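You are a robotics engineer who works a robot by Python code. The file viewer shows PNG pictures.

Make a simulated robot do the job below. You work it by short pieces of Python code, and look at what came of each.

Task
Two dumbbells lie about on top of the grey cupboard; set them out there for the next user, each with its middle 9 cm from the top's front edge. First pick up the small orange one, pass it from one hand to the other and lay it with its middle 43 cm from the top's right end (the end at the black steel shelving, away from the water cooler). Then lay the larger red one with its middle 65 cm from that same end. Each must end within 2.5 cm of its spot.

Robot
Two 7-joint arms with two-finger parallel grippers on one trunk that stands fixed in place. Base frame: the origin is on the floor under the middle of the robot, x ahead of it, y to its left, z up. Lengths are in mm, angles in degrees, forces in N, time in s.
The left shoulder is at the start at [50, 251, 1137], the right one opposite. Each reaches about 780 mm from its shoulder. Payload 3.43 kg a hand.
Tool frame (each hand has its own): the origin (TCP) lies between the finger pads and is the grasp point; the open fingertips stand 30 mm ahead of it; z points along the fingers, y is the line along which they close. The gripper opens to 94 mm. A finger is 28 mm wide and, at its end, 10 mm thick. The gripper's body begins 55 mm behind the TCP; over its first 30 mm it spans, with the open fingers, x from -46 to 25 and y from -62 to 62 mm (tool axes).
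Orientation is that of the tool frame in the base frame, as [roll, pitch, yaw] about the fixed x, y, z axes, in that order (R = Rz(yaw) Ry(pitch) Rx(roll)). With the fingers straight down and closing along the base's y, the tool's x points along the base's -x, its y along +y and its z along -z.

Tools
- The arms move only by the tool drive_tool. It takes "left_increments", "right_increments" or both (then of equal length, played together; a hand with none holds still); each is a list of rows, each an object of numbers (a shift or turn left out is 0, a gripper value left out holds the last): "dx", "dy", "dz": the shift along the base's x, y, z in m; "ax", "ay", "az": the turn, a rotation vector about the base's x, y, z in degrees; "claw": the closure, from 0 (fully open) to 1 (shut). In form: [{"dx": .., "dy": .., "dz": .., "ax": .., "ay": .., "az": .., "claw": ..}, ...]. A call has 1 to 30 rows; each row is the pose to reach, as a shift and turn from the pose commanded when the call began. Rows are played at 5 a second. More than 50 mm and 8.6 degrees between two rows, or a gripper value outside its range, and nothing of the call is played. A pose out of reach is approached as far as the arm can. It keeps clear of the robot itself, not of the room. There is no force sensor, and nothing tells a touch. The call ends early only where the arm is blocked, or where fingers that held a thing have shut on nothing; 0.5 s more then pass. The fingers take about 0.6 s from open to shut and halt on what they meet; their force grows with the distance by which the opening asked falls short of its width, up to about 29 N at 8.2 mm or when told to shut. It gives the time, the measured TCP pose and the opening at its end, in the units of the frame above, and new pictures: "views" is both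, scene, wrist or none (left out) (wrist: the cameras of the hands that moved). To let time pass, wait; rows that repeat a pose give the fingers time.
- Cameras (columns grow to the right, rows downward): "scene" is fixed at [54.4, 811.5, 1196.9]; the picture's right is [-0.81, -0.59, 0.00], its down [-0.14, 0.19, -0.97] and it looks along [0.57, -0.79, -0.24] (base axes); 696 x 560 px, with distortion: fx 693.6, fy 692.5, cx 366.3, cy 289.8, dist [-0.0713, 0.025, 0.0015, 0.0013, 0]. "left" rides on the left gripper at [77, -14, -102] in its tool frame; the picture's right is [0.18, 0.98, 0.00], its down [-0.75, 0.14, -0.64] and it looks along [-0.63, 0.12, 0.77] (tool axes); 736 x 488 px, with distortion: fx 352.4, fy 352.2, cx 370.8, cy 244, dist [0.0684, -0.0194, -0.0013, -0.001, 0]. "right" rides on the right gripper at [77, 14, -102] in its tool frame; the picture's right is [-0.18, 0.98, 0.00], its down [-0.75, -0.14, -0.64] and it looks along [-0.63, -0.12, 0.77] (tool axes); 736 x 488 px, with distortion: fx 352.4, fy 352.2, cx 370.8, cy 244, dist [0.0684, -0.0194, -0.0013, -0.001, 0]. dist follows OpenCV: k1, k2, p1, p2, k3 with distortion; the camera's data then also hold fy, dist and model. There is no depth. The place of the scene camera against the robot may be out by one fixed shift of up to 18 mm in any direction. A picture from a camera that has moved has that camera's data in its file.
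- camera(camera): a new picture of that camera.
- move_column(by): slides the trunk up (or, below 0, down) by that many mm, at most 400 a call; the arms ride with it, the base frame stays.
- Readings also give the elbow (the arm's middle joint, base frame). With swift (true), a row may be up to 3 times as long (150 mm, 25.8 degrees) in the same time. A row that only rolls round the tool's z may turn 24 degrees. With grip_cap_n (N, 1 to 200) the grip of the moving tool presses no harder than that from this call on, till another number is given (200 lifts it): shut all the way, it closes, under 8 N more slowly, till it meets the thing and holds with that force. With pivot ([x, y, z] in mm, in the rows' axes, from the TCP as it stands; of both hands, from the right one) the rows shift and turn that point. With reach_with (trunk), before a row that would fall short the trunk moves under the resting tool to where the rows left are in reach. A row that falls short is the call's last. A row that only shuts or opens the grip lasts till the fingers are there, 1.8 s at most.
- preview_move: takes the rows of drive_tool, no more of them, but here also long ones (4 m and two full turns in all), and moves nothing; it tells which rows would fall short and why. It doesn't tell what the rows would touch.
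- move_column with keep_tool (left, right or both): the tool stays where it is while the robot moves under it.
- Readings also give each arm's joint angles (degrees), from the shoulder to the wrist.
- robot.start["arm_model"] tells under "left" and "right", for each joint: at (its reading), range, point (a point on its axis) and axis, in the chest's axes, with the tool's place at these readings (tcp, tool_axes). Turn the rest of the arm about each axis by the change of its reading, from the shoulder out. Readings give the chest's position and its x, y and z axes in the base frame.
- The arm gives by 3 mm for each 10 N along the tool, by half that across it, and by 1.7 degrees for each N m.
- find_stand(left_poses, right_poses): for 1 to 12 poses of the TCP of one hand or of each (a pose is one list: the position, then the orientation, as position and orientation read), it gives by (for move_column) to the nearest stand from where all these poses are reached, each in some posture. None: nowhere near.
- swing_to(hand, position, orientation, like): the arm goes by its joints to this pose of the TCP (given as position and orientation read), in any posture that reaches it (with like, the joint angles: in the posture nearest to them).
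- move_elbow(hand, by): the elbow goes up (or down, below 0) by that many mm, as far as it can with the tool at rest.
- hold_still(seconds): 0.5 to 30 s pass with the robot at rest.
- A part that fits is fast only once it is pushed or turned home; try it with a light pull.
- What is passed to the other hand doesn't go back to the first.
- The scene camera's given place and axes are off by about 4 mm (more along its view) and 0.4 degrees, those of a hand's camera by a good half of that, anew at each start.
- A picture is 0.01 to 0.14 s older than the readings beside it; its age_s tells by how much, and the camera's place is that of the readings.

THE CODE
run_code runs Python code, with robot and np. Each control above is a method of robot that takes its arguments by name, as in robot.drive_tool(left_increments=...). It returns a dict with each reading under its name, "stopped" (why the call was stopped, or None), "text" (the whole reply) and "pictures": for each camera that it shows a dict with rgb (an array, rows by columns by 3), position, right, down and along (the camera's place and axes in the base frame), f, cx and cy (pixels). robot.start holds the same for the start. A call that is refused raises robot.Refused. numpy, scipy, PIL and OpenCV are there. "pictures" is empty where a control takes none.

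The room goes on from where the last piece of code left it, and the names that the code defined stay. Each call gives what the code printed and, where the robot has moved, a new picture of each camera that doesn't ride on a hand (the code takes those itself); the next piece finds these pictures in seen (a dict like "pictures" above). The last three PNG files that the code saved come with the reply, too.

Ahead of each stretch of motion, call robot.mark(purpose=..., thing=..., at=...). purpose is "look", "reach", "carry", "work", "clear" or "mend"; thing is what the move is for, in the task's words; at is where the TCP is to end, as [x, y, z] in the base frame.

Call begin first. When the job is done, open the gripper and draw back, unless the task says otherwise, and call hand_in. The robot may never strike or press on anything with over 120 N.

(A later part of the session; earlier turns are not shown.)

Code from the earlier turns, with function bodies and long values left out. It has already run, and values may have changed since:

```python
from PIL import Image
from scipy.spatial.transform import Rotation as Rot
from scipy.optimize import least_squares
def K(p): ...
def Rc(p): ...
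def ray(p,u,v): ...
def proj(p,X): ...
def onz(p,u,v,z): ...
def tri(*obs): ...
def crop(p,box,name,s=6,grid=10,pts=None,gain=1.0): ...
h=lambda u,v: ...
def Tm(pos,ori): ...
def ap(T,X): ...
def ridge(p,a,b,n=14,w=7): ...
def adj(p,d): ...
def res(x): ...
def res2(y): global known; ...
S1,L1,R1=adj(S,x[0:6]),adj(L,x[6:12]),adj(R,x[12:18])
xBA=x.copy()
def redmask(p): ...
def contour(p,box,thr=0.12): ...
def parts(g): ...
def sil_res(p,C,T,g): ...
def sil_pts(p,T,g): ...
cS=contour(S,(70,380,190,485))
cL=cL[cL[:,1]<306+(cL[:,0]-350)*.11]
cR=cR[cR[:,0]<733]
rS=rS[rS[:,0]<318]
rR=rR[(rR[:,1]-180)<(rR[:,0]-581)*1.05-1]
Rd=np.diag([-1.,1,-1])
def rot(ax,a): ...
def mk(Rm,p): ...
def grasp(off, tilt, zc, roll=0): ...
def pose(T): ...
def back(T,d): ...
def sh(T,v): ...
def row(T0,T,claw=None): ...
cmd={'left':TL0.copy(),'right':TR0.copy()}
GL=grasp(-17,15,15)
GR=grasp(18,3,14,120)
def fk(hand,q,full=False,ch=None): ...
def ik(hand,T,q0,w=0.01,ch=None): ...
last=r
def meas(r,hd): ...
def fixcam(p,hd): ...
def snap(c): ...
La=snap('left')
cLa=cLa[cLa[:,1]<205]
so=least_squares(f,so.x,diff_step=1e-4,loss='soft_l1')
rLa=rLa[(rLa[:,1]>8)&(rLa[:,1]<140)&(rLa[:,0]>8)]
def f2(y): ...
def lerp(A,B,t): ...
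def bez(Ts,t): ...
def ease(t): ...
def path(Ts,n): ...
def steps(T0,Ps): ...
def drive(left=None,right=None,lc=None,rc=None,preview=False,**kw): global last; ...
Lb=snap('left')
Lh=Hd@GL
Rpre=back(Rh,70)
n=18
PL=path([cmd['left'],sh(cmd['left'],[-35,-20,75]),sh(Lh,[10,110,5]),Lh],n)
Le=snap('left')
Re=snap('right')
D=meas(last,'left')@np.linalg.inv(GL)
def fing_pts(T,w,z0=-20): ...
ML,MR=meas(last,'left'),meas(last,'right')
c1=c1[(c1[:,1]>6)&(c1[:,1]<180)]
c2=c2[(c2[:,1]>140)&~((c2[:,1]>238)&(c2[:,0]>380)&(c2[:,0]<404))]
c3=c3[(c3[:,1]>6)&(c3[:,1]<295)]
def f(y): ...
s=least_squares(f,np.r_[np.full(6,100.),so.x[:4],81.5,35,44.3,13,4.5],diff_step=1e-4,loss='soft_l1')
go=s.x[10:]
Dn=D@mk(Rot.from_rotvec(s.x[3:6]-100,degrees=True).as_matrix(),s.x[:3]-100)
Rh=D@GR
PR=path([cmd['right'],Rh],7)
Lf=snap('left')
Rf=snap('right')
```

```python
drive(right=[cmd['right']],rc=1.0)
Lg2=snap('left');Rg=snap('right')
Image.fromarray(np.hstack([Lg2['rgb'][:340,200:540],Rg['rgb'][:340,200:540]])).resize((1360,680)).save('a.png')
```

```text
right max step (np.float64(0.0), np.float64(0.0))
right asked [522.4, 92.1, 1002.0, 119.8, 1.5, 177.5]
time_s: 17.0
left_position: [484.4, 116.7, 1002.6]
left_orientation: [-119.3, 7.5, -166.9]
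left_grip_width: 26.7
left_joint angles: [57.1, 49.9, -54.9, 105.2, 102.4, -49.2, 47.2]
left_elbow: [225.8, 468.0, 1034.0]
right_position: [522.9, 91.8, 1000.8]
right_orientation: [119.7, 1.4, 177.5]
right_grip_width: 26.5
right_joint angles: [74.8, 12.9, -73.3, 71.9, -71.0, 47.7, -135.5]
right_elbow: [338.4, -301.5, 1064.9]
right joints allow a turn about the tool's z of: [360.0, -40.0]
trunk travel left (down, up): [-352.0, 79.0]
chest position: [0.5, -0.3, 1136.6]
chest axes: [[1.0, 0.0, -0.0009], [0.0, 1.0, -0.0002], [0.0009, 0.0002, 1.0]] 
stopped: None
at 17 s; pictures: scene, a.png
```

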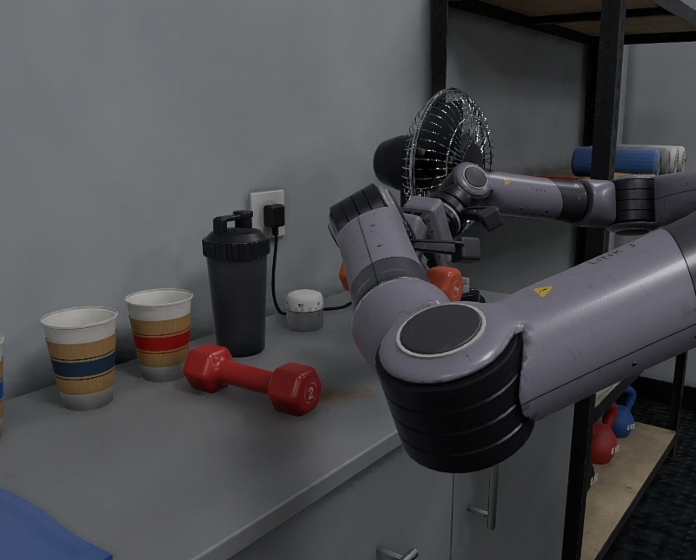

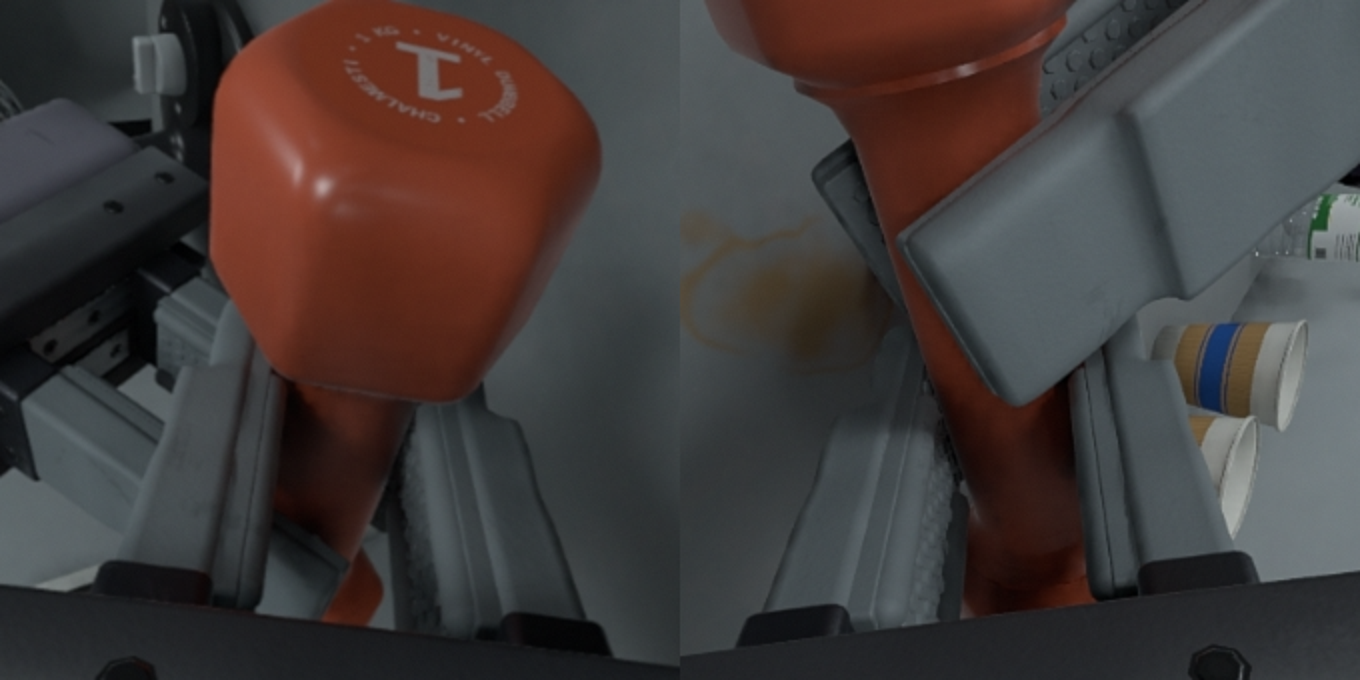

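```python
Gact=np.linalg.inv(meas(last,'left')@np.linalg.inv(GL))@meas(last,'right')
Lb0=cmd['left'];Lback=back(Lb0,65)
robot.mark(purpose='clear',thing='small orange dumbbell (left hand lets go)',at=pose(Lback)[:3])
drive(left=[Lb0]+path([Lb0,Lback],5),lc=[.42,.42,.42,.42,.3,.2])
Lh2=snap('left');Rh2=snap('right')
D2=meas(last,'right')@np.linalg.inv(Gact)
crop(Lh2,(0,0,736,488),'a.png',2,grid=50,gain=1.4,pts=sil_pts(Lh2,D2,go)[::3])
crop(Rh2,(0,0,736,488),'b.png',2,grid=50,gain=1.4,pts=sil_pts(Rh2,D2,go)[::3])
```

```text
left max step (np.float64(20.1), np.float64(0.0))
left asked [467.3, 171.9, 1033.6, -119.1, 7.4, -166.9]
time_s: 19.4
left_position: [468.2, 172.5, 1035.1]
left_orientation: [-119.4, 7.4, -166.9]
left_grip_width: 75.6
left_joint angles: [56.6, 59.5, -49.8, 108.1, 112.1, -53.4, 42.4]
left_elbow: [196.5, 499.0, 1059.6]
right_position: [522.1, 92.9, 999.1]
right_orientation: [119.9, 1.6, 177.7]
right_grip_width: 26.5
right_joint angles: [74.5, 12.8, -73.5, 71.8, -71.3, 47.5, -135.7]
right_elbow: [336.3, -298.4, 1067.0]
left joints allow a turn about the tool's z of: [220.0, -140.0]
trunk travel left (down, up): [-352.0, 79.0]
chest position: [0.9, -0.3, 1137.5]
chest axes: [[1.0, 0.0, -0.0008], [0.0, 1.0, -0.0002], [0.0008, 0.0002, 1.0]] 
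stopped: None
at 19 s; pictures: scene, a.png, b.png
```

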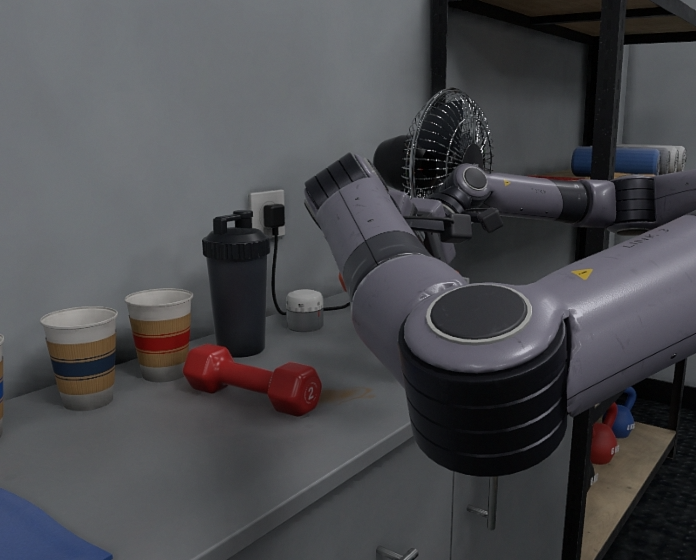

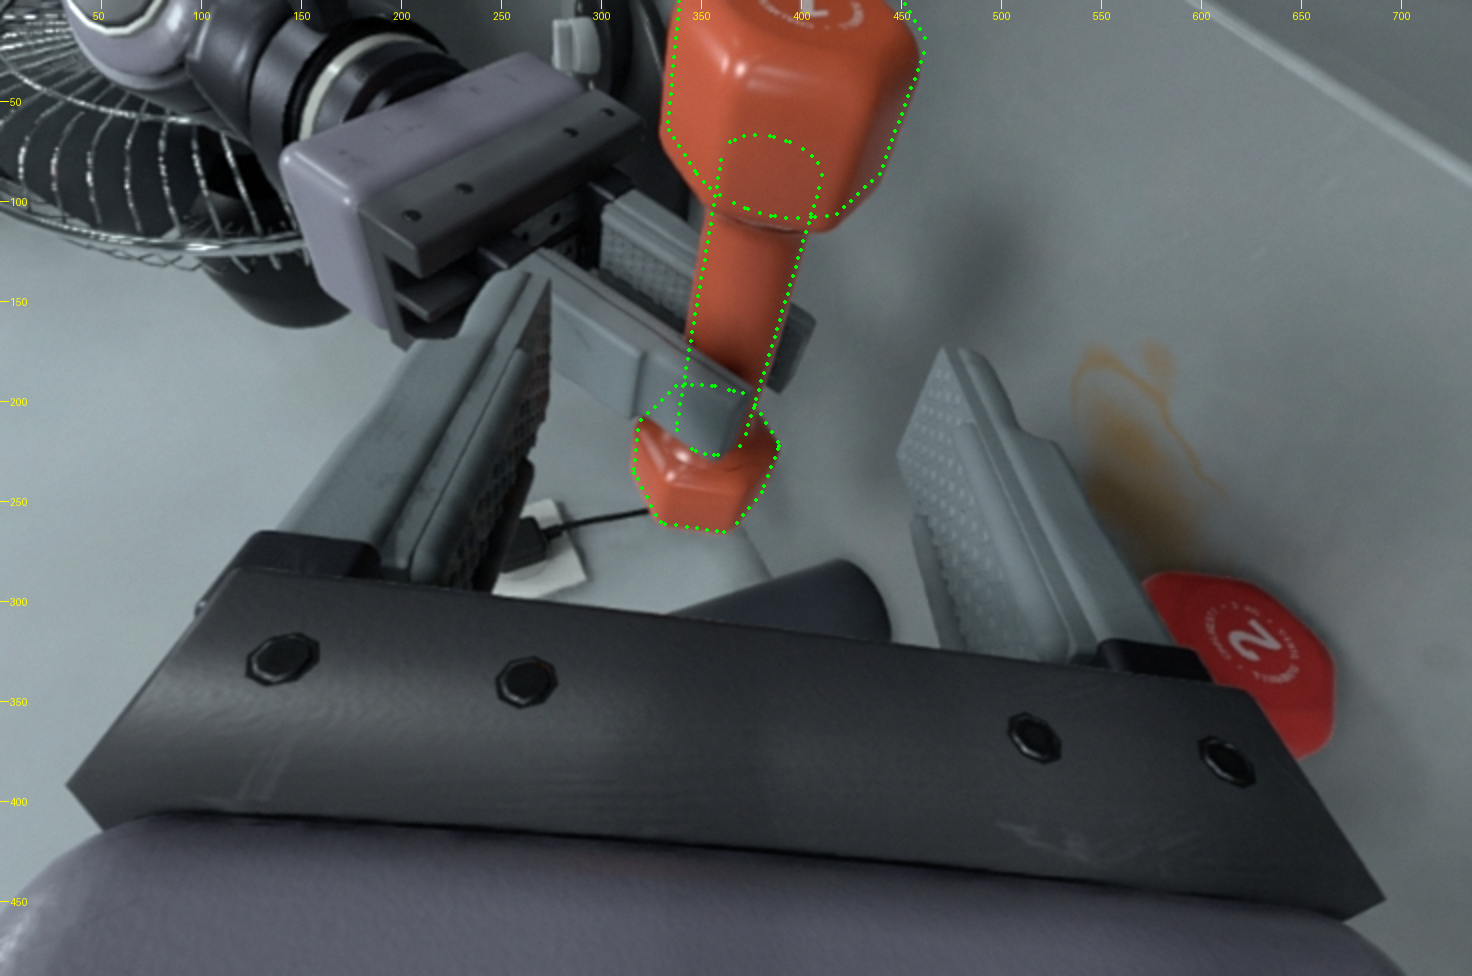

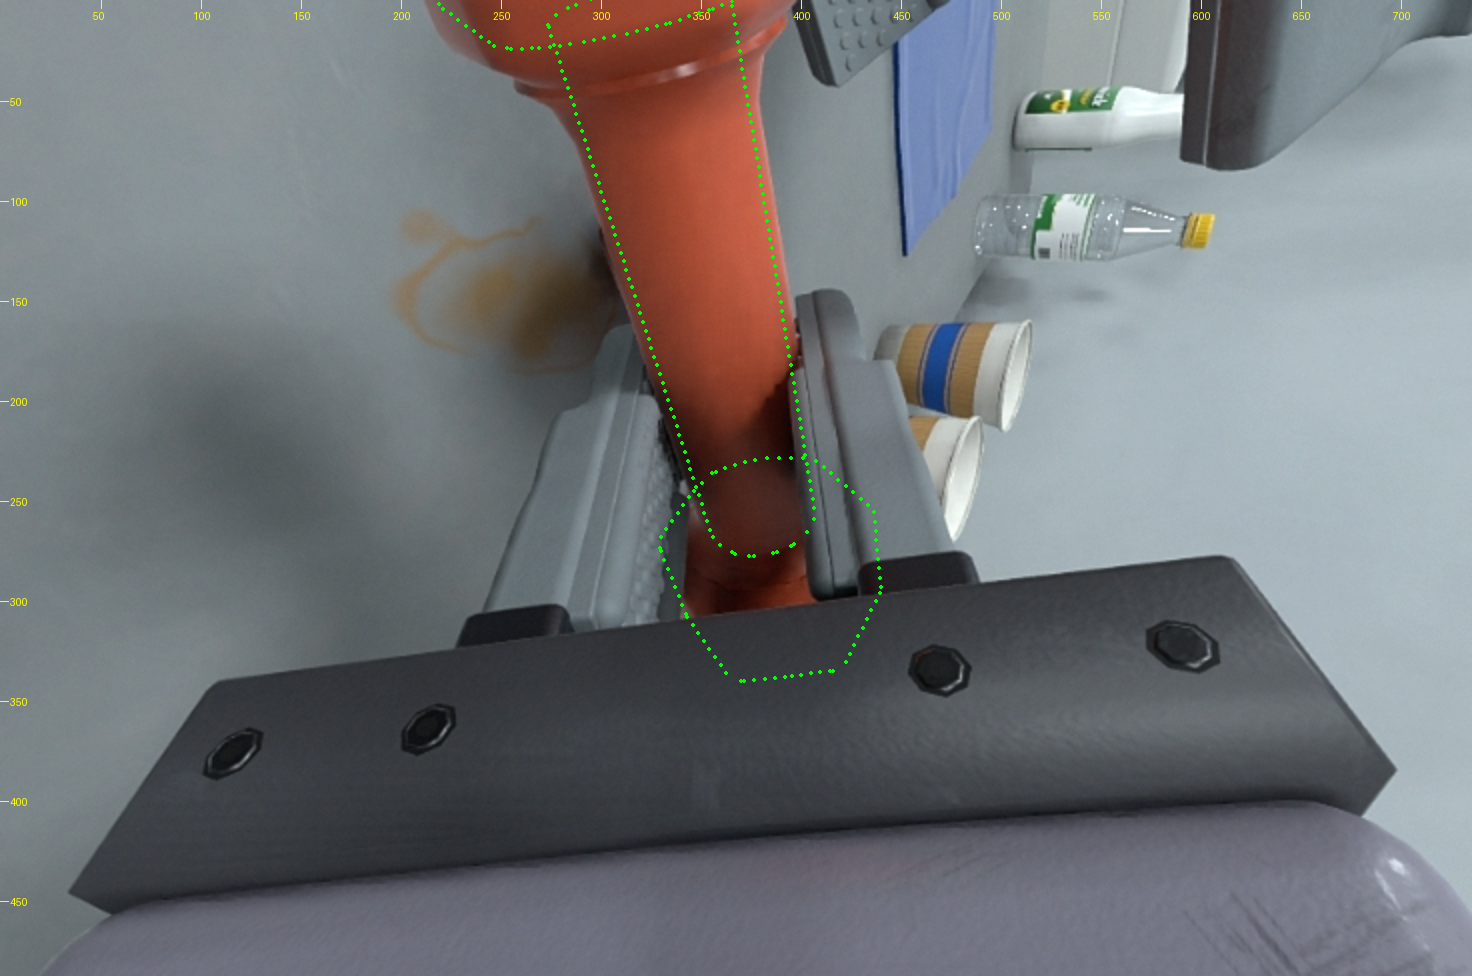

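```python
corner=xBA[21:24];ang=np.radians(xBA[19]);ey=np.array([-np.sin(ang),np.cos(ang),0]);ex=np.array([ey[1],-ey[0],0])
spotO=corner+430*ey+90*ex;spotR=corner+650*ey+90*ex;print(spotO,spotR)
Od=mk(rot('x',-120),[spotO[0],spotO[1],874.5]);Rp=Od@Gact;print(pose(Rp))
R0=cmd['right']
PR=path([R0,sh(lerp(R0,sh(Rp,[0,0,110]),.5),[0,-10,0]),sh(Rp,[0,0,75]),sh(Rp,[0,0,25]),Rp],20)
drive(right=PR,preview=True)
robot.mark(purpose='carry',thing='small orange dumbbell',at=pose(Rp)[:3])
drive(right=PR,rc=1.0)
Li=snap('left');Ri=snap('right')
D3=meas(last,'right')@np.linalg.inv(Gact);print(pose(D3))
edgepts=[corner+t*ey for t in np.arange(0,1200,25)]+[corner+t*ex for t in np.arange(0,440,25)]
def vis(p,X):
    X=np.array(X);c=(X-p['position'])@Rc(p);k=(c[:,2]>0)&(np.hypot(c[:,0],c[:,1])<1.3*c[:,2]);return list(proj(p,X[k])) if k.any() else []
crop(Li,(0,0,736,488),'a.png',2,grid=50,gain=1.4,pts=sil_pts(Li,D3,go)[::3]+vis(Li,edgepts))
crop(Ri,(0,0,736,488),'b.png',2,grid=50,gain=1.4,pts=sil_pts(Ri,D3,go)[::3]+vis(Ri,edgepts))
```

```text
[526.3 -23.1 850.6] [525.7 196.9 850.6]
[543.8, -24.6, 888.0, 179.9, 2.9, 179.9]
right max step (np.float64(15.2), np.float64(6.9))
every row is in reach
right max step (np.float64(15.2), np.float64(6.9))
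right asked [543.8, -24.6, 888.0, 179.9, 2.9, 179.9]
time_s: 23.5
left_position: [466.8, 171.3, 1034.3]
left_orientation: [-119.4, 7.5, -166.8]
left_grip_width: 75.6
left_joint angles: [56.6, 59.5, -49.8, 108.2, 112.0, -53.3, 42.5]
left_elbow: [196.5, 499.0, 1059.6]
right_position: [545.0, -25.4, 887.5]
right_orientation: [179.6, 3.0, -179.9]
right_grip_width: 26.5
right_joint angles: [88.5, 1.8, -101.3, 55.1, -86.9, 77.8, -126.7]
right_elbow: [348.1, -241.9, 1127.3]
right joints allow a turn about the tool's z of: [300.0, -40.0]
trunk travel left (down, up): [-352.0, 79.0]
chest position: [0.4, -0.5, 1137.4]
chest axes: [[1.0, 0.0, -0.0003], [0.0, 1.0, 0.0], [0.0003, 0.0, 1.0]] 
stopped: None
[527.4, -24.0, 874.0, -119.7, -0.1, 0.2]
at 24 s; pictures: scene, a.png, b.png
```

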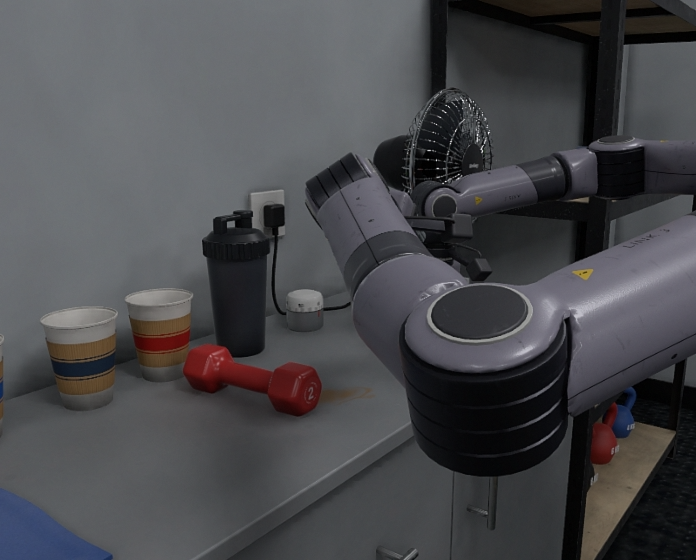

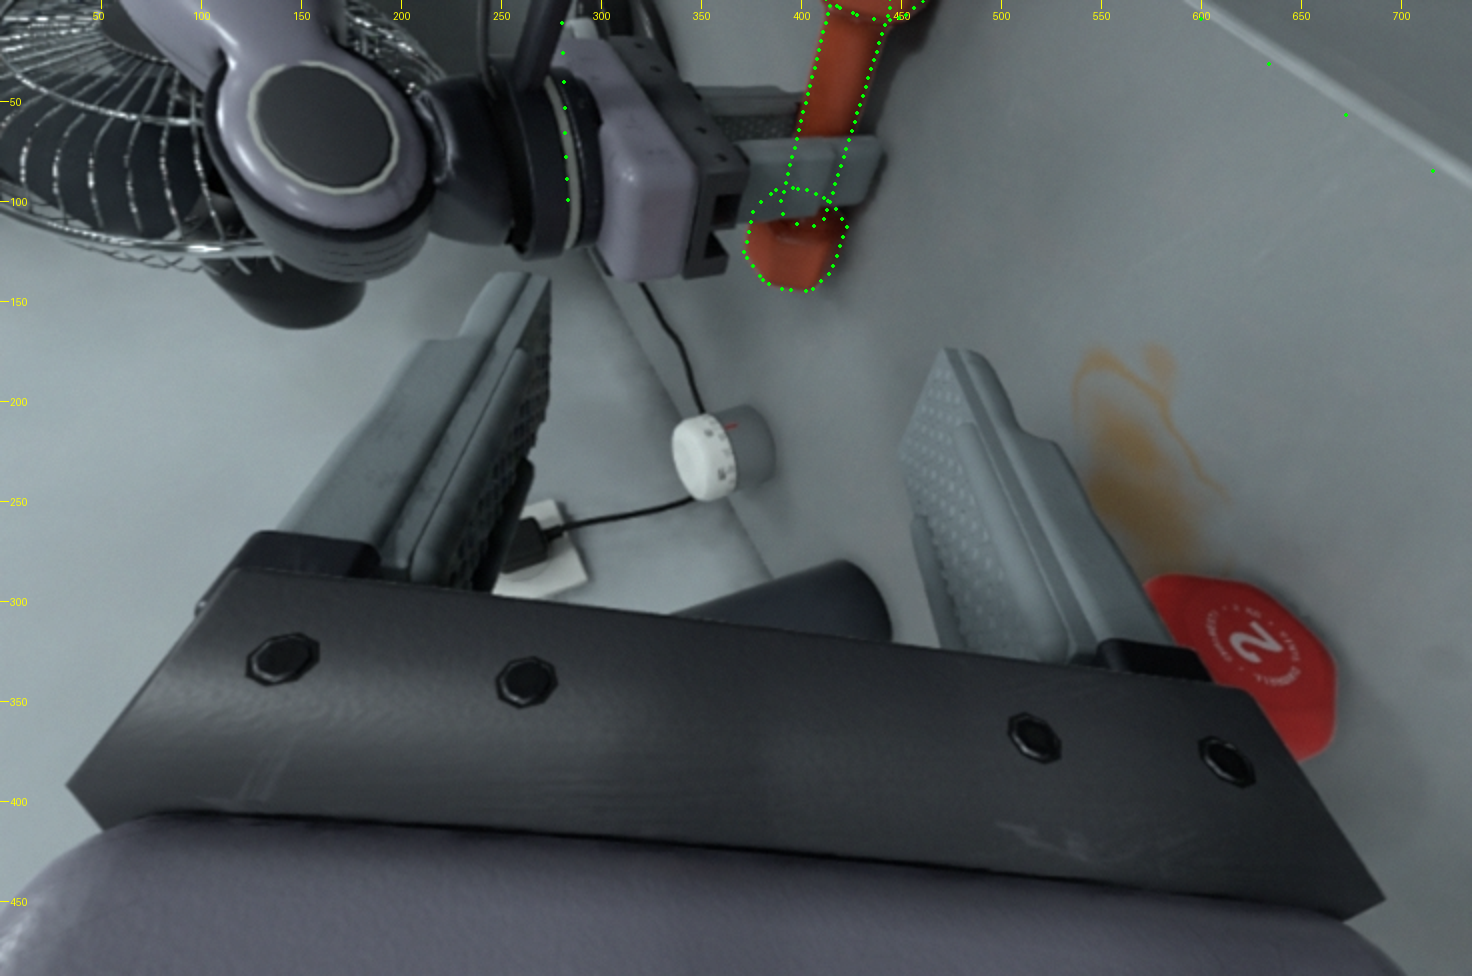

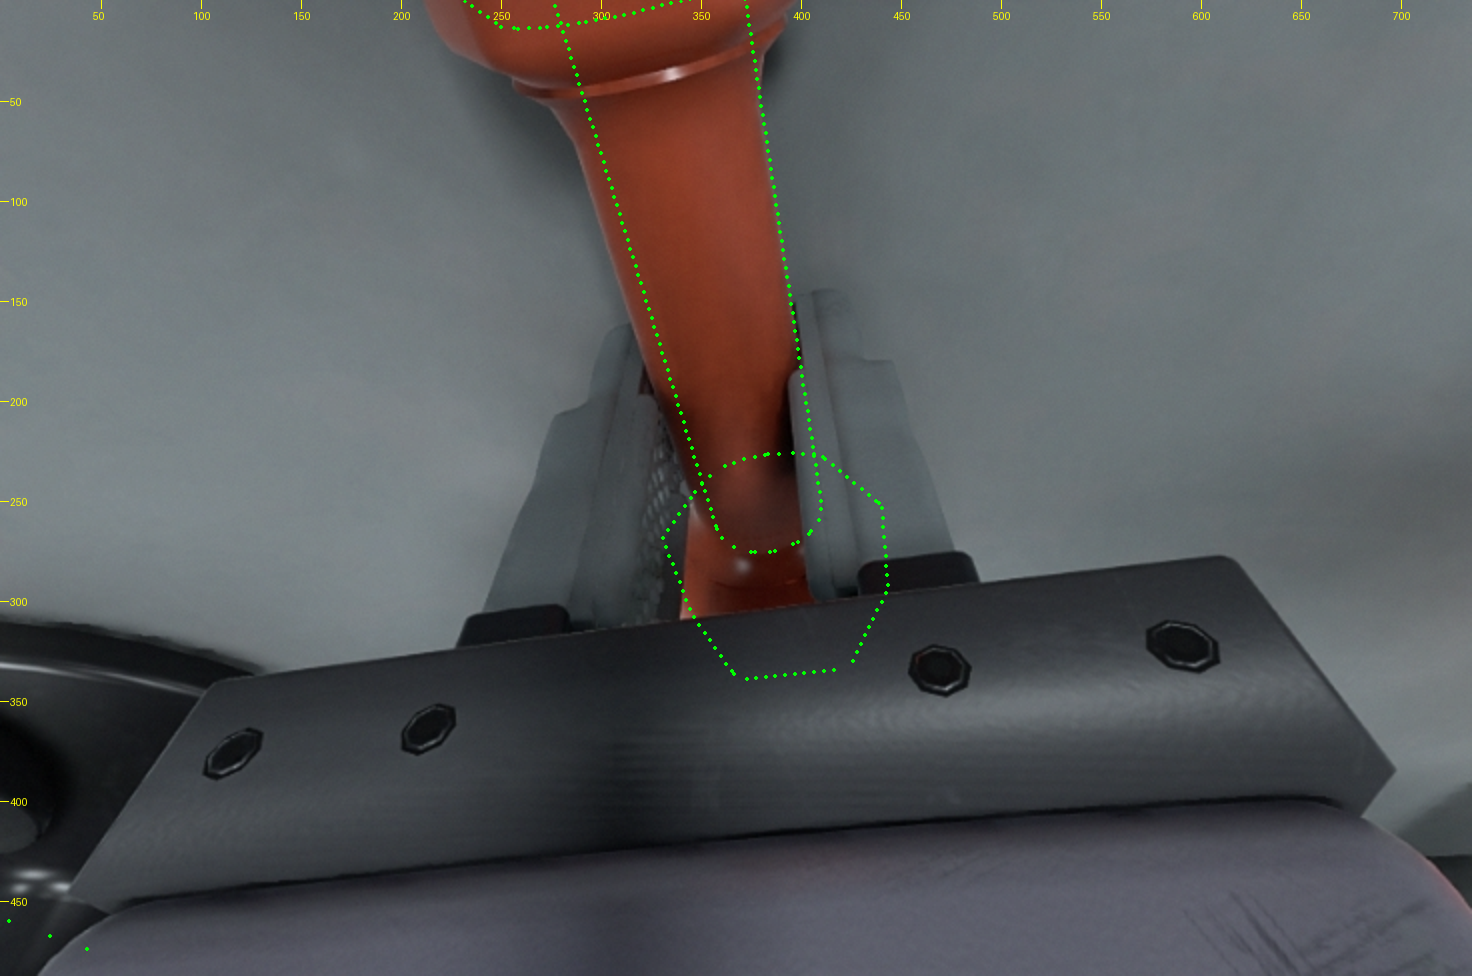

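```python
R0=cmd['right'];Rend=mk(Rd,[400,-45,1120])
PR=[R0]+path([R0,sh(R0,[-3,0,110]),Rend],12)
drive(right=PR,preview=True)
robot.mark(purpose='clear',thing='small orange dumbbell',at=pose(Rend)[:3])
drive(right=PR,rc=[.35,.35,.35,.3,.2,.1]+[0]*7)
gr=np.array([92,44,54,14.6,5]);Tr=Tm([632.8,249.3,880.2],[0,0,5.3])
GRed=grasp(0,12,13);Lr=Tr@GRed
L0=cmd['left'];Lpre=back(Lr,85)
PL=path([L0,sh(lerp(L0,Lpre,.65),[0,10,35]),Lpre],15)
drive(left=PL,preview=True)
robot.mark(purpose='reach',thing='larger red dumbbell',at=pose(Lr)[:3])
drive(left=PL,lc=.2)
Lj=snap('left');Rj=snap('right');Sj=snap('scene')
crop(Lj,(0,0,736,488),'a.png',2,grid=50,gain=1.4,pts=sil_pts(Lj,Tr,gr)[::3]+vis(Lj,edgepts))
crop(Rj,(0,0,736,488),'b.png',2,grid=50,gain=1.4,pts=sil_pts(Rj,D3,go)[::3]+vis(Rj,edgepts))
```

```text
right max step (np.float64(37.2), np.float64(0.5))
every row is in reach
right max step (np.float64(37.2), np.float64(0.5))
right asked [400.0, -45.0, 1120.0, -180.0, 0.0, -180.0]
time_s: 27.6
left_position: [466.6, 171.4, 1034.3]
left_orientation: [-119.4, 7.5, -166.8]
left_grip_width: 75.6
left_joint angles: [56.6, 59.5, -49.8, 108.2, 112.0, -53.3, 42.4]
left_elbow: [196.5, 499.0, 1059.6]
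right_position: [402.4, -44.3, 1118.8]
right_orientation: [179.8, 0.2, -180.0]
right_grip_width: 94.3
right_joint angles: [113.3, 16.4, -86.6, 90.2, -67.4, 99.2, -103.5]
right_elbow: [317.5, -315.5, 1255.2]
right joints allow a turn about the tool's z of: [310.0, -70.0]
trunk travel left (down, up): [-352.0, 79.0]
chest position: [0.1, 0.3, 1137.3]
chest axes: [[1.0, 0.0, 0.0], [0.0, 1.0, 0.0], [0.0, 0.0, 1.0]] 
stopped: None
left max step (np.float64(18.6), np.float64(6.5))
every row is in reach
left max step (np.float64(18.6), np.float64(6.5))
left asked [612.5, 247.4, 976.1, 180.0, 12.0, -174.7]
time_s: 31.4
left_position: [611.4, 246.8, 976.2]
left_orientation: [-179.7, 12.0, -174.8]
left_grip_width: 75.6
left_joint angles: [85.1, 28.7, -74.7, 61.6, 73.1, -89.4, 36.2]
left_elbow: [321.7, 376.2, 1120.3]
right_position: [402.4, -44.4, 1118.8]
right_orientation: [179.8, 0.2, -180.0]
right_grip_width: 94.3
right_joint angles: [113.3, 16.4, -86.6, 90.2, -67.4, 99.2, -103.6]
right_elbow: [317.5, -315.5, 1255.2]
left joints allow a turn about the tool's z of: [210.0, -140.0]
trunk travel left (down, up): [-352.0, 79.0]
chest position: [0.1, 0.3, 1137.3]
chest axes: [[1.0, 0.0, 0.0], [0.0, 1.0, 0.0], [0.0, 0.0, 1.0]] 
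stopped: None
at 31 s; pictures: scene, a.png, b.png
```

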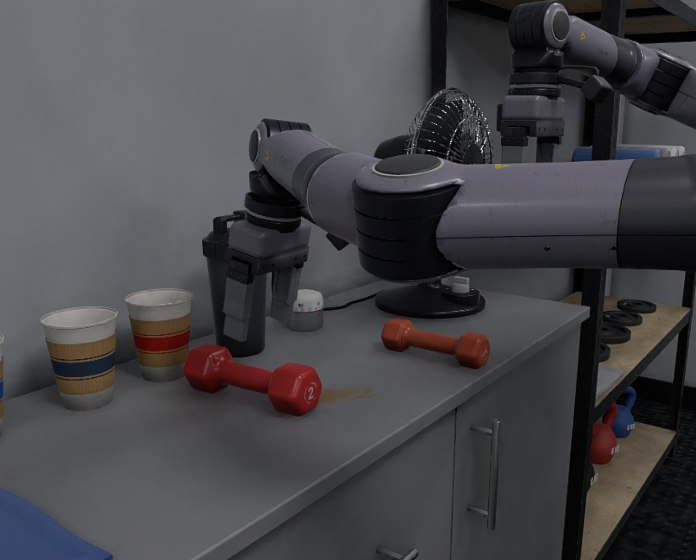

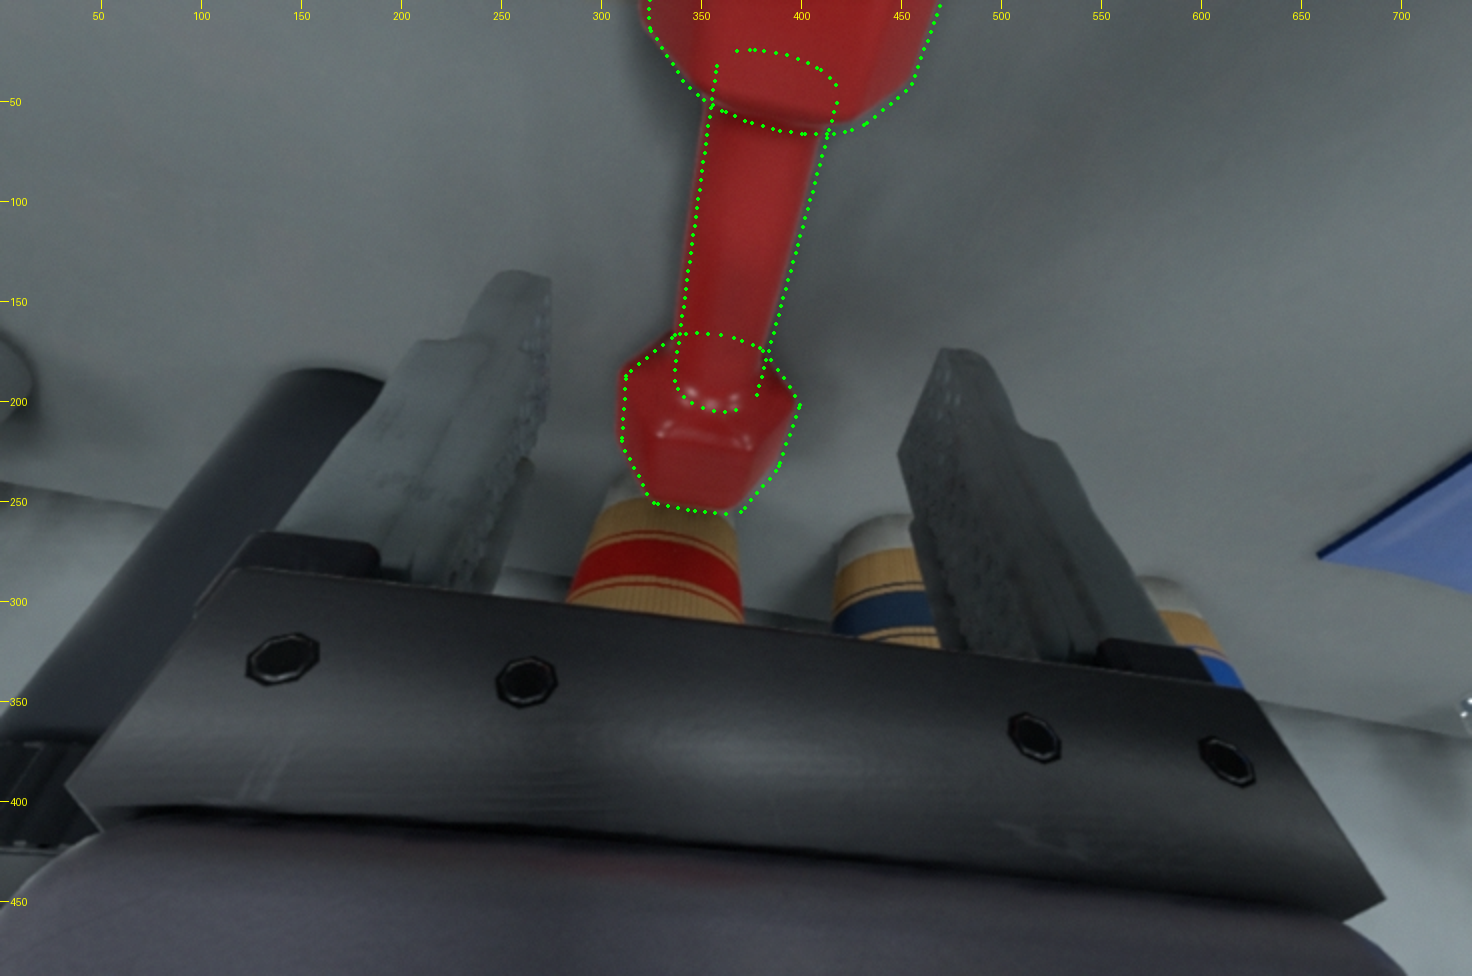

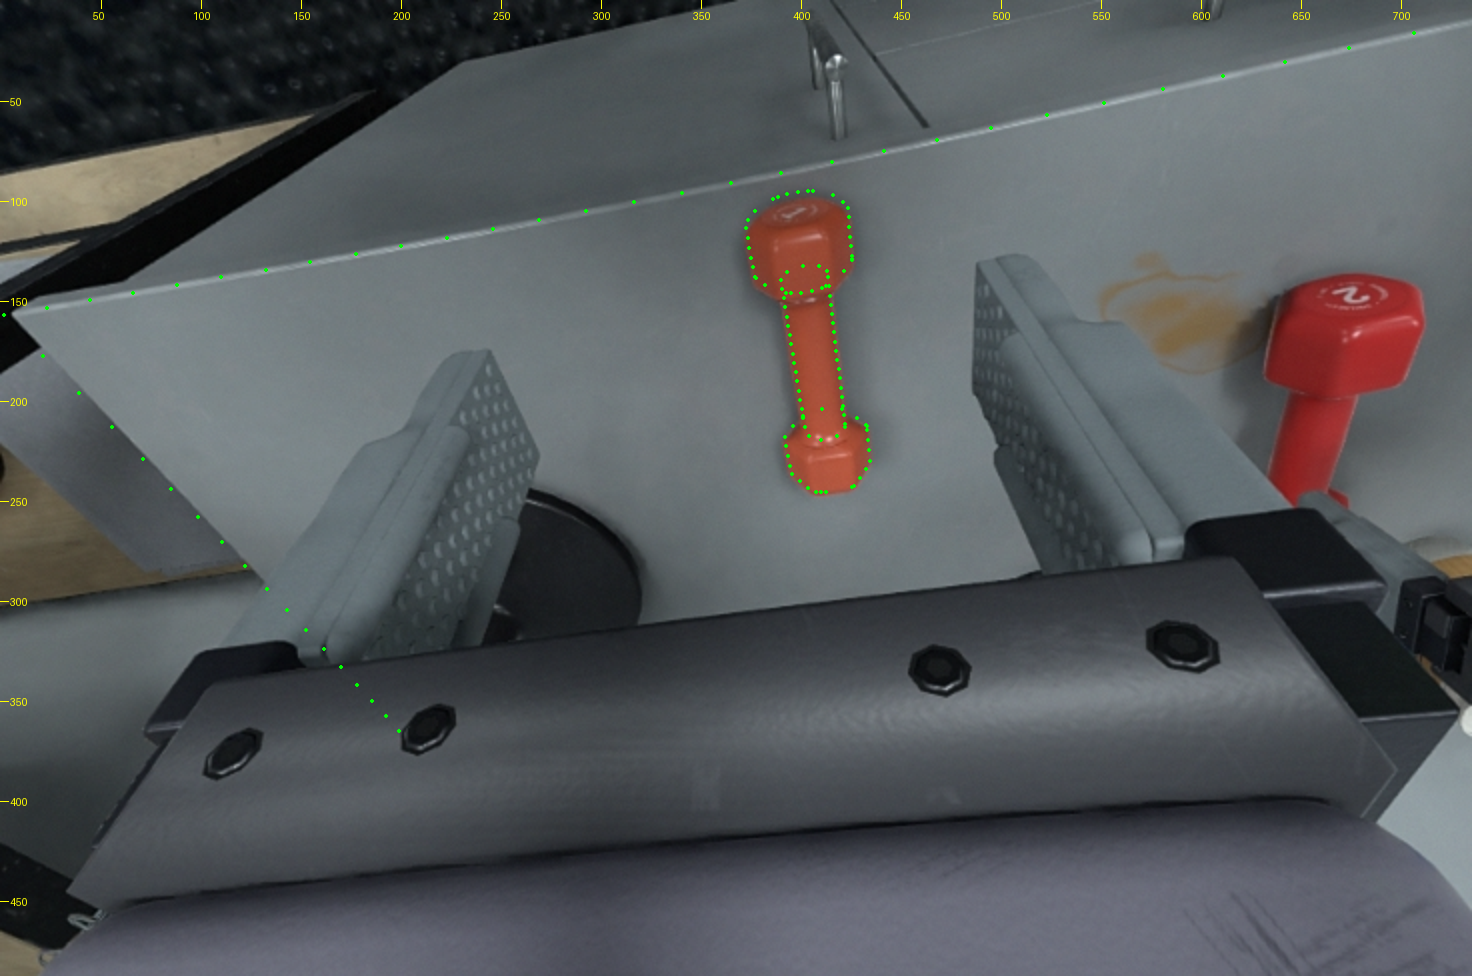

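```python
print('corner',onz(Rj,6,156.5,852),onz(R1,36.5,191.2,852),onz(Rj,126,284,852),onz(R1,130.5,290.8,852))
print('edge',[onz(Rj,*uv,852) for uv in ridge(Rj,(30,152),(720,13),5)])
rJ=contour(Lj,(300,0,480,258),.1);rJ=rJ[(rJ[:,1]>5)&(rJ[:,1]<245)]
rRj=contour(Rj,(628,130,716,255),.2);rRj=rRj[rRj[:,1]<235]
def f2(y):
    T=Tm(y[:3],[0,0,y[3]]);g=np.r_[y[4:],5];return np.concatenate([sil_res(p,C,T,g) for p,C in[(S1,rS),(R1,rR),(La,rLa),(Lj,rJ),(Rj,rRj),(Lj,np.array([[335,252.5],[345,254],[355,255.5]]*4))]])
sr=least_squares(f2,[632.8,249.3,880.2,5.3,92,44,54,14.6],diff_step=1e-4,loss='soft_l1');print('red',sr.x,np.std(sr.fun))
assert np.linalg.norm(sr.x[:3]-[632.8,249.3,880.2])<4
Tr=Tm(sr.x[:3],[0,0,sr.x[3]]);gr=np.r_[sr.x[4:],5];Lr=Tr@GRed
robot.mark(purpose='reach',thing='larger red dumbbell',at=pose(Lr)[:3])
drive(left=path([cmd['left'],Lr],7)+[Lr],lc=list(np.linspace(.2,.3,7))+[1.0])
Lk=snap('left');Gred=np.linalg.inv(Tr)@meas(last,'left');print(pose(Gred))
crop(Lk,(0,0,736,488),'a.png',2,grid=50,gain=1.4,pts=sil_pts(Lk,Tr,gr)[::3])
```

```text
corner [ 437.1 -446.8  852. ] [ 436.5 -451.5  852. ] [ 639.5 -447.7  852. ] [ 630.3 -452.   852. ]
edge [array([ 437.5, -419.1,  852. ]), array([ 437.4, -225.9,  852. ]), array([436.4, 118.2, 852. ]), array([435.9, 256.2, 852. ])]
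red [632.8 247.7 879.6   4.7  88.9  40.2  54.7  14.8] 2.533223113204524
left max step (np.float64(19.1), np.float64(0.1))
left asked [630.1, 247.5, 892.3, -180.0, 12.0, -175.3]
time_s: 34.1
left_position: [629.0, 246.8, 892.9]
left_orientation: [-179.9, 12.0, -175.1]
left_grip_width: 29.5
left_joint angles: [78.4, 24.3, -77.6, 52.0, 70.8, -79.2, 32.2]
left_elbow: [322.2, 356.6, 1086.3]
right_position: [402.4, -44.4, 1118.8]
right_orientation: [179.8, 0.2, -180.0]
right_grip_width: 94.3
right_joint angles: [113.3, 16.4, -86.6, 90.3, -67.4, 99.2, -103.5]
right_elbow: [317.5, -315.5, 1255.2]
left joints allow a turn about the tool's z of: [200.0, -140.0]
trunk travel left (down, up): [-352.0, 79.0]
chest position: [0.1, 0.3, 1137.6]
chest axes: [[1.0, 0.0, 0.0], [0.0, 1.0, 0.0], [0.0, 0.0, 1.0]] 
stopped: None
[-3.9, -0.6, 13.3, -179.9, 12.0, -179.8]
at 34 s; pictures: scene, a.png
```

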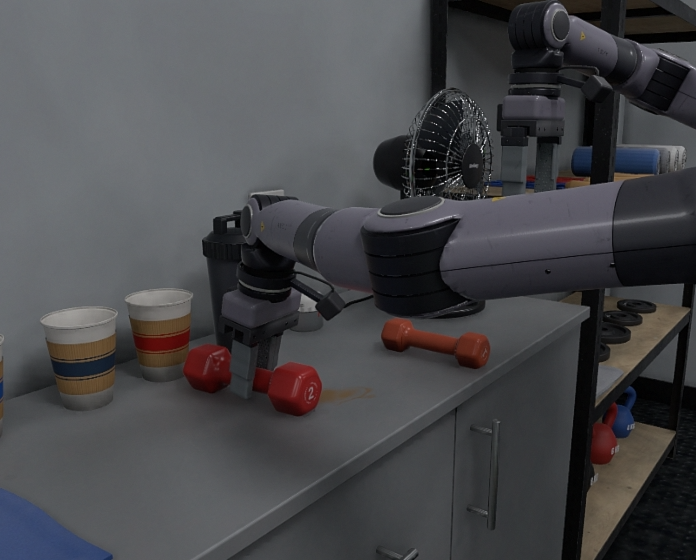

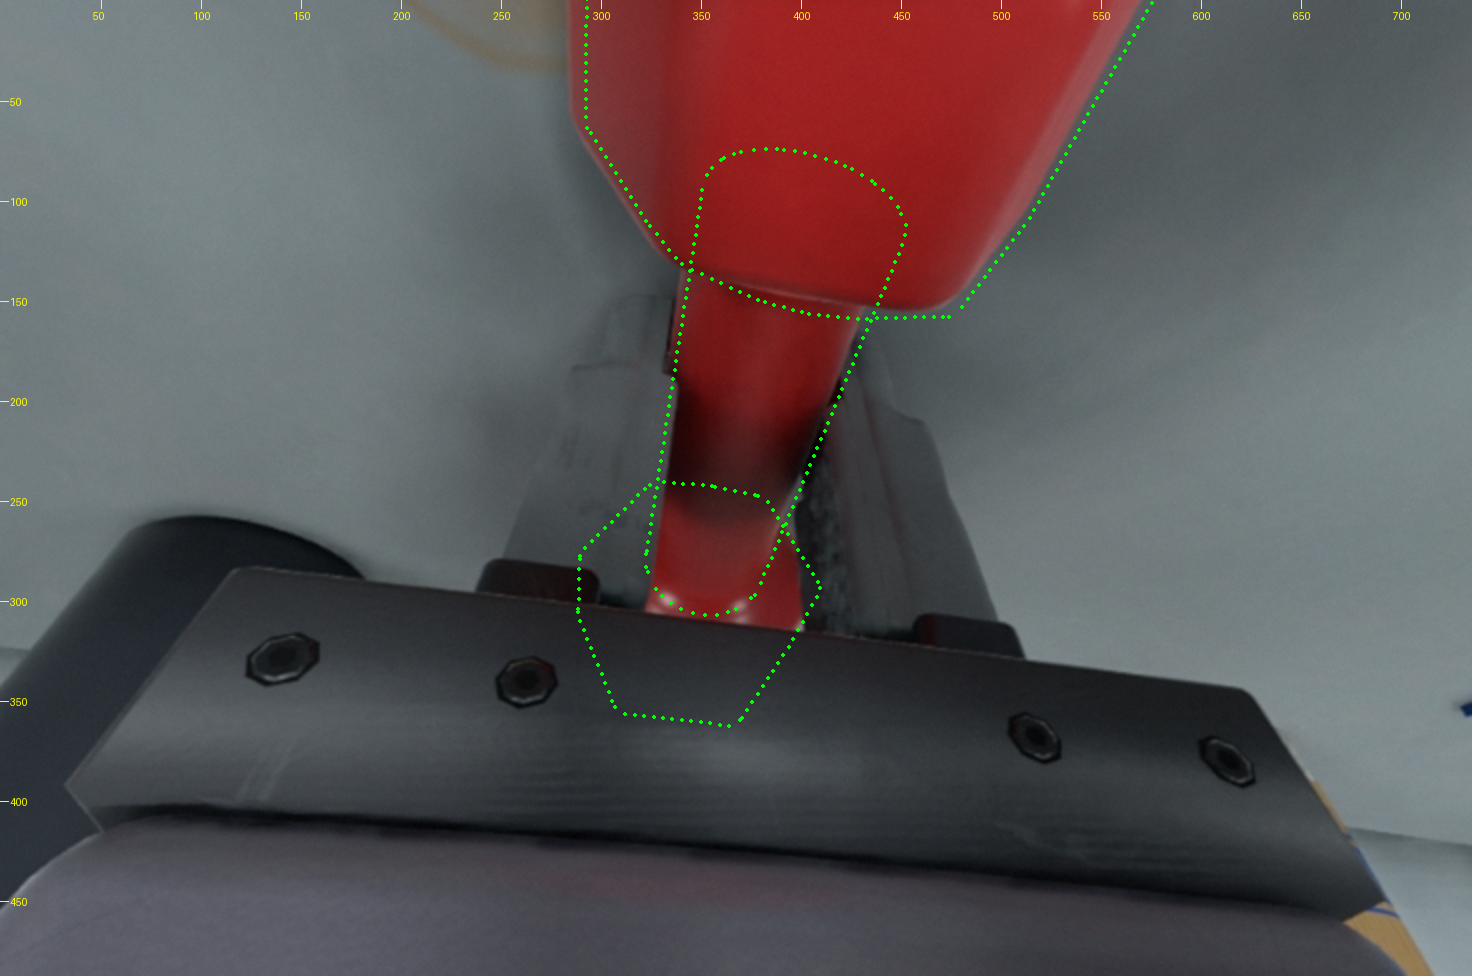

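```python
Rdst=mk(np.eye(3),[528,199.5,Tr[2,3]]);Lrp=Rdst@Gred
L0=cmd['left'];Lu=sh(L0,[-8,-3,30])
robot.mark(purpose='carry',thing='larger red dumbbell',at=pose(Lrp)[:3])
drive(left=path([L0,sh(L0,[0,0,20]),Lu],5),lc=1.0)
Ll=snap('left')
Image.fromarray(np.hstack([Lk['rgb'][:340,220:590],Ll['rgb'][:340,220:590]])).resize((1480,680)).save('a.png')
```

```text
left max step (np.float64(9.6), np.float64(0.0))
left asked [622.1, 244.5, 922.3, -180.0, 12.0, -175.3]
time_s: 36.3
left_position: [622.0, 244.2, 922.5]
left_orientation: [-179.9, 11.6, -175.0]
left_grip_width: 29.5
left_joint angles: [80.6, 26.4, -76.3, 57.4, 71.2, -83.7, 34.6]
left_elbow: [323.7, 367.1, 1098.2]
right_position: [403.5, -43.9, 1117.8]
right_orientation: [179.8, 0.0, 180.0]
right_grip_width: 94.3
right_joint angles: [113.3, 16.4, -86.6, 90.2, -67.4, 99.2, -103.6]
right_elbow: [317.5, -315.5, 1255.2]
left joints allow a turn about the tool's z of: [200.0, -140.0]
trunk travel left (down, up): [-352.0, 79.0]
chest position: [1.3, -0.5, 1138.5]
chest axes: [[1.0, 0.0, -0.0019], [0.0, 1.0, -0.0007], [0.0019, 0.0007, 1.0]] 
stopped: None
at 36 s; pictures: scene, a.png
```

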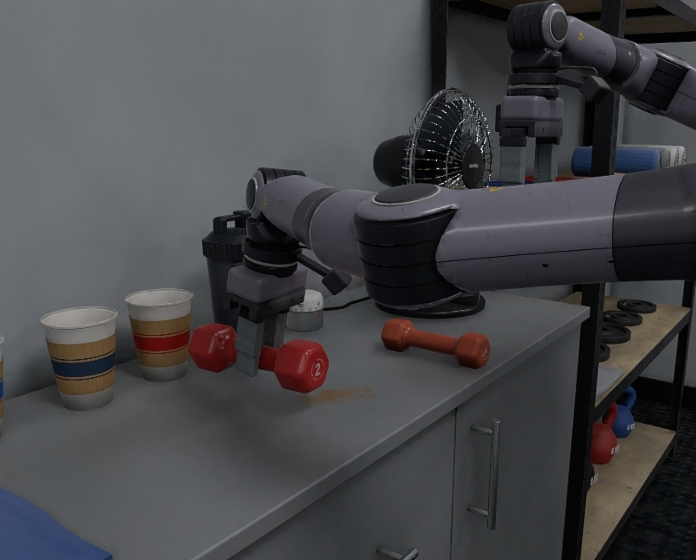

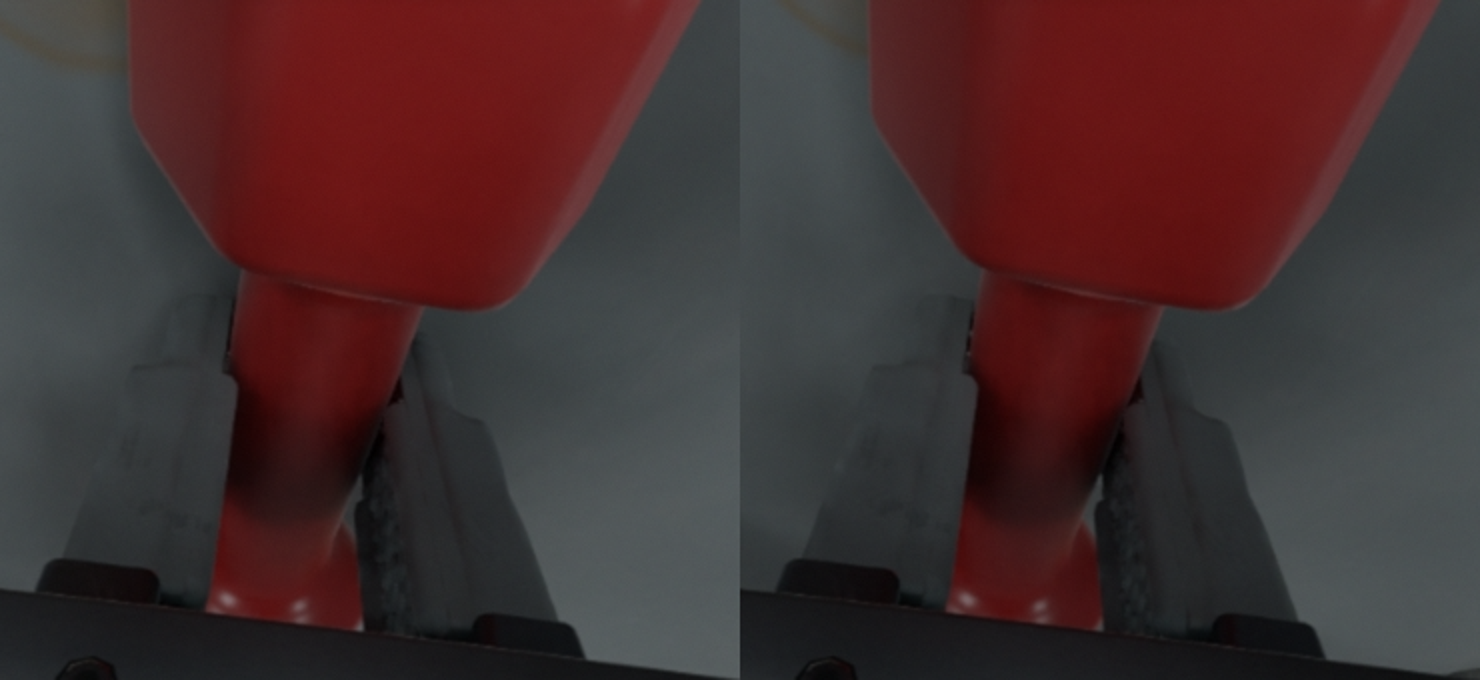

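```python
Lset=sh(Lrp,[0,0,-1.5]);L0=cmd['left']
PL=path([L0,sh(lerp(L0,sh(Lset,[0,0,30]),.4),[0,0,20]),sh(Lset,[0,0,50]),sh(Lset,[0,0,18]),Lset],13)
drive(left=PL,preview=True)
robot.mark(purpose='carry',thing='larger red dumbbell',at=pose(Lset)[:3])
drive(left=PL,lc=1.0)
Rm_=snap('right');Sm=snap('scene');Dr=meas(last,'left')@np.linalg.inv(Gred);print(pose(Dr))
crop(Rm_,(0,0,736,488),'a.png',2,grid=50,gain=1.4,pts=sil_pts(Rm_,Dr,gr)[::3])
crop(Sm,(260,290,520,450),'b.png',5,gain=1.5)
```

```text
left max step (np.float64(19.1), np.float64(0.8))
every row is in reach
left max step (np.float64(19.1), np.float64(0.8))
left asked [524.1, 198.9, 891.4, -179.9, 12.0, -179.8]
time_s: 39.6
left_position: [523.5, 197.1, 891.9]
left_orientation: [-179.9, 11.9, -179.8]
left_grip_width: 29.5
left_joint angles: [75.3, 36.9, -79.8, 90.4, 68.8, -84.0, 52.9]
left_elbow: [292.9, 412.2, 1076.4]
right_position: [403.3, -44.0, 1117.7]
right_orientation: [179.8, 0.1, 180.0]
right_grip_width: 94.3
right_joint angles: [113.4, 16.4, -86.5, 90.2, -67.4, 99.3, -103.6]
right_elbow: [314.5, -314.5, 1252.8]
left joints allow a turn about the tool's z of: [230.0, -150.0]
trunk travel left (down, up): [-352.0, 79.0]
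chest position: [1.9, 0.6, 1136.9]
chest axes: [[1.0, 0.0, -0.0016], [0.0, 1.0, -0.0005], [0.0016, 0.0005, 1.0]] 
stopped: None
[527.4, 197.7, 878.6, -0.0, 0.1, -0.0]
at 40 s; pictures: scene, a.png, b.png
```

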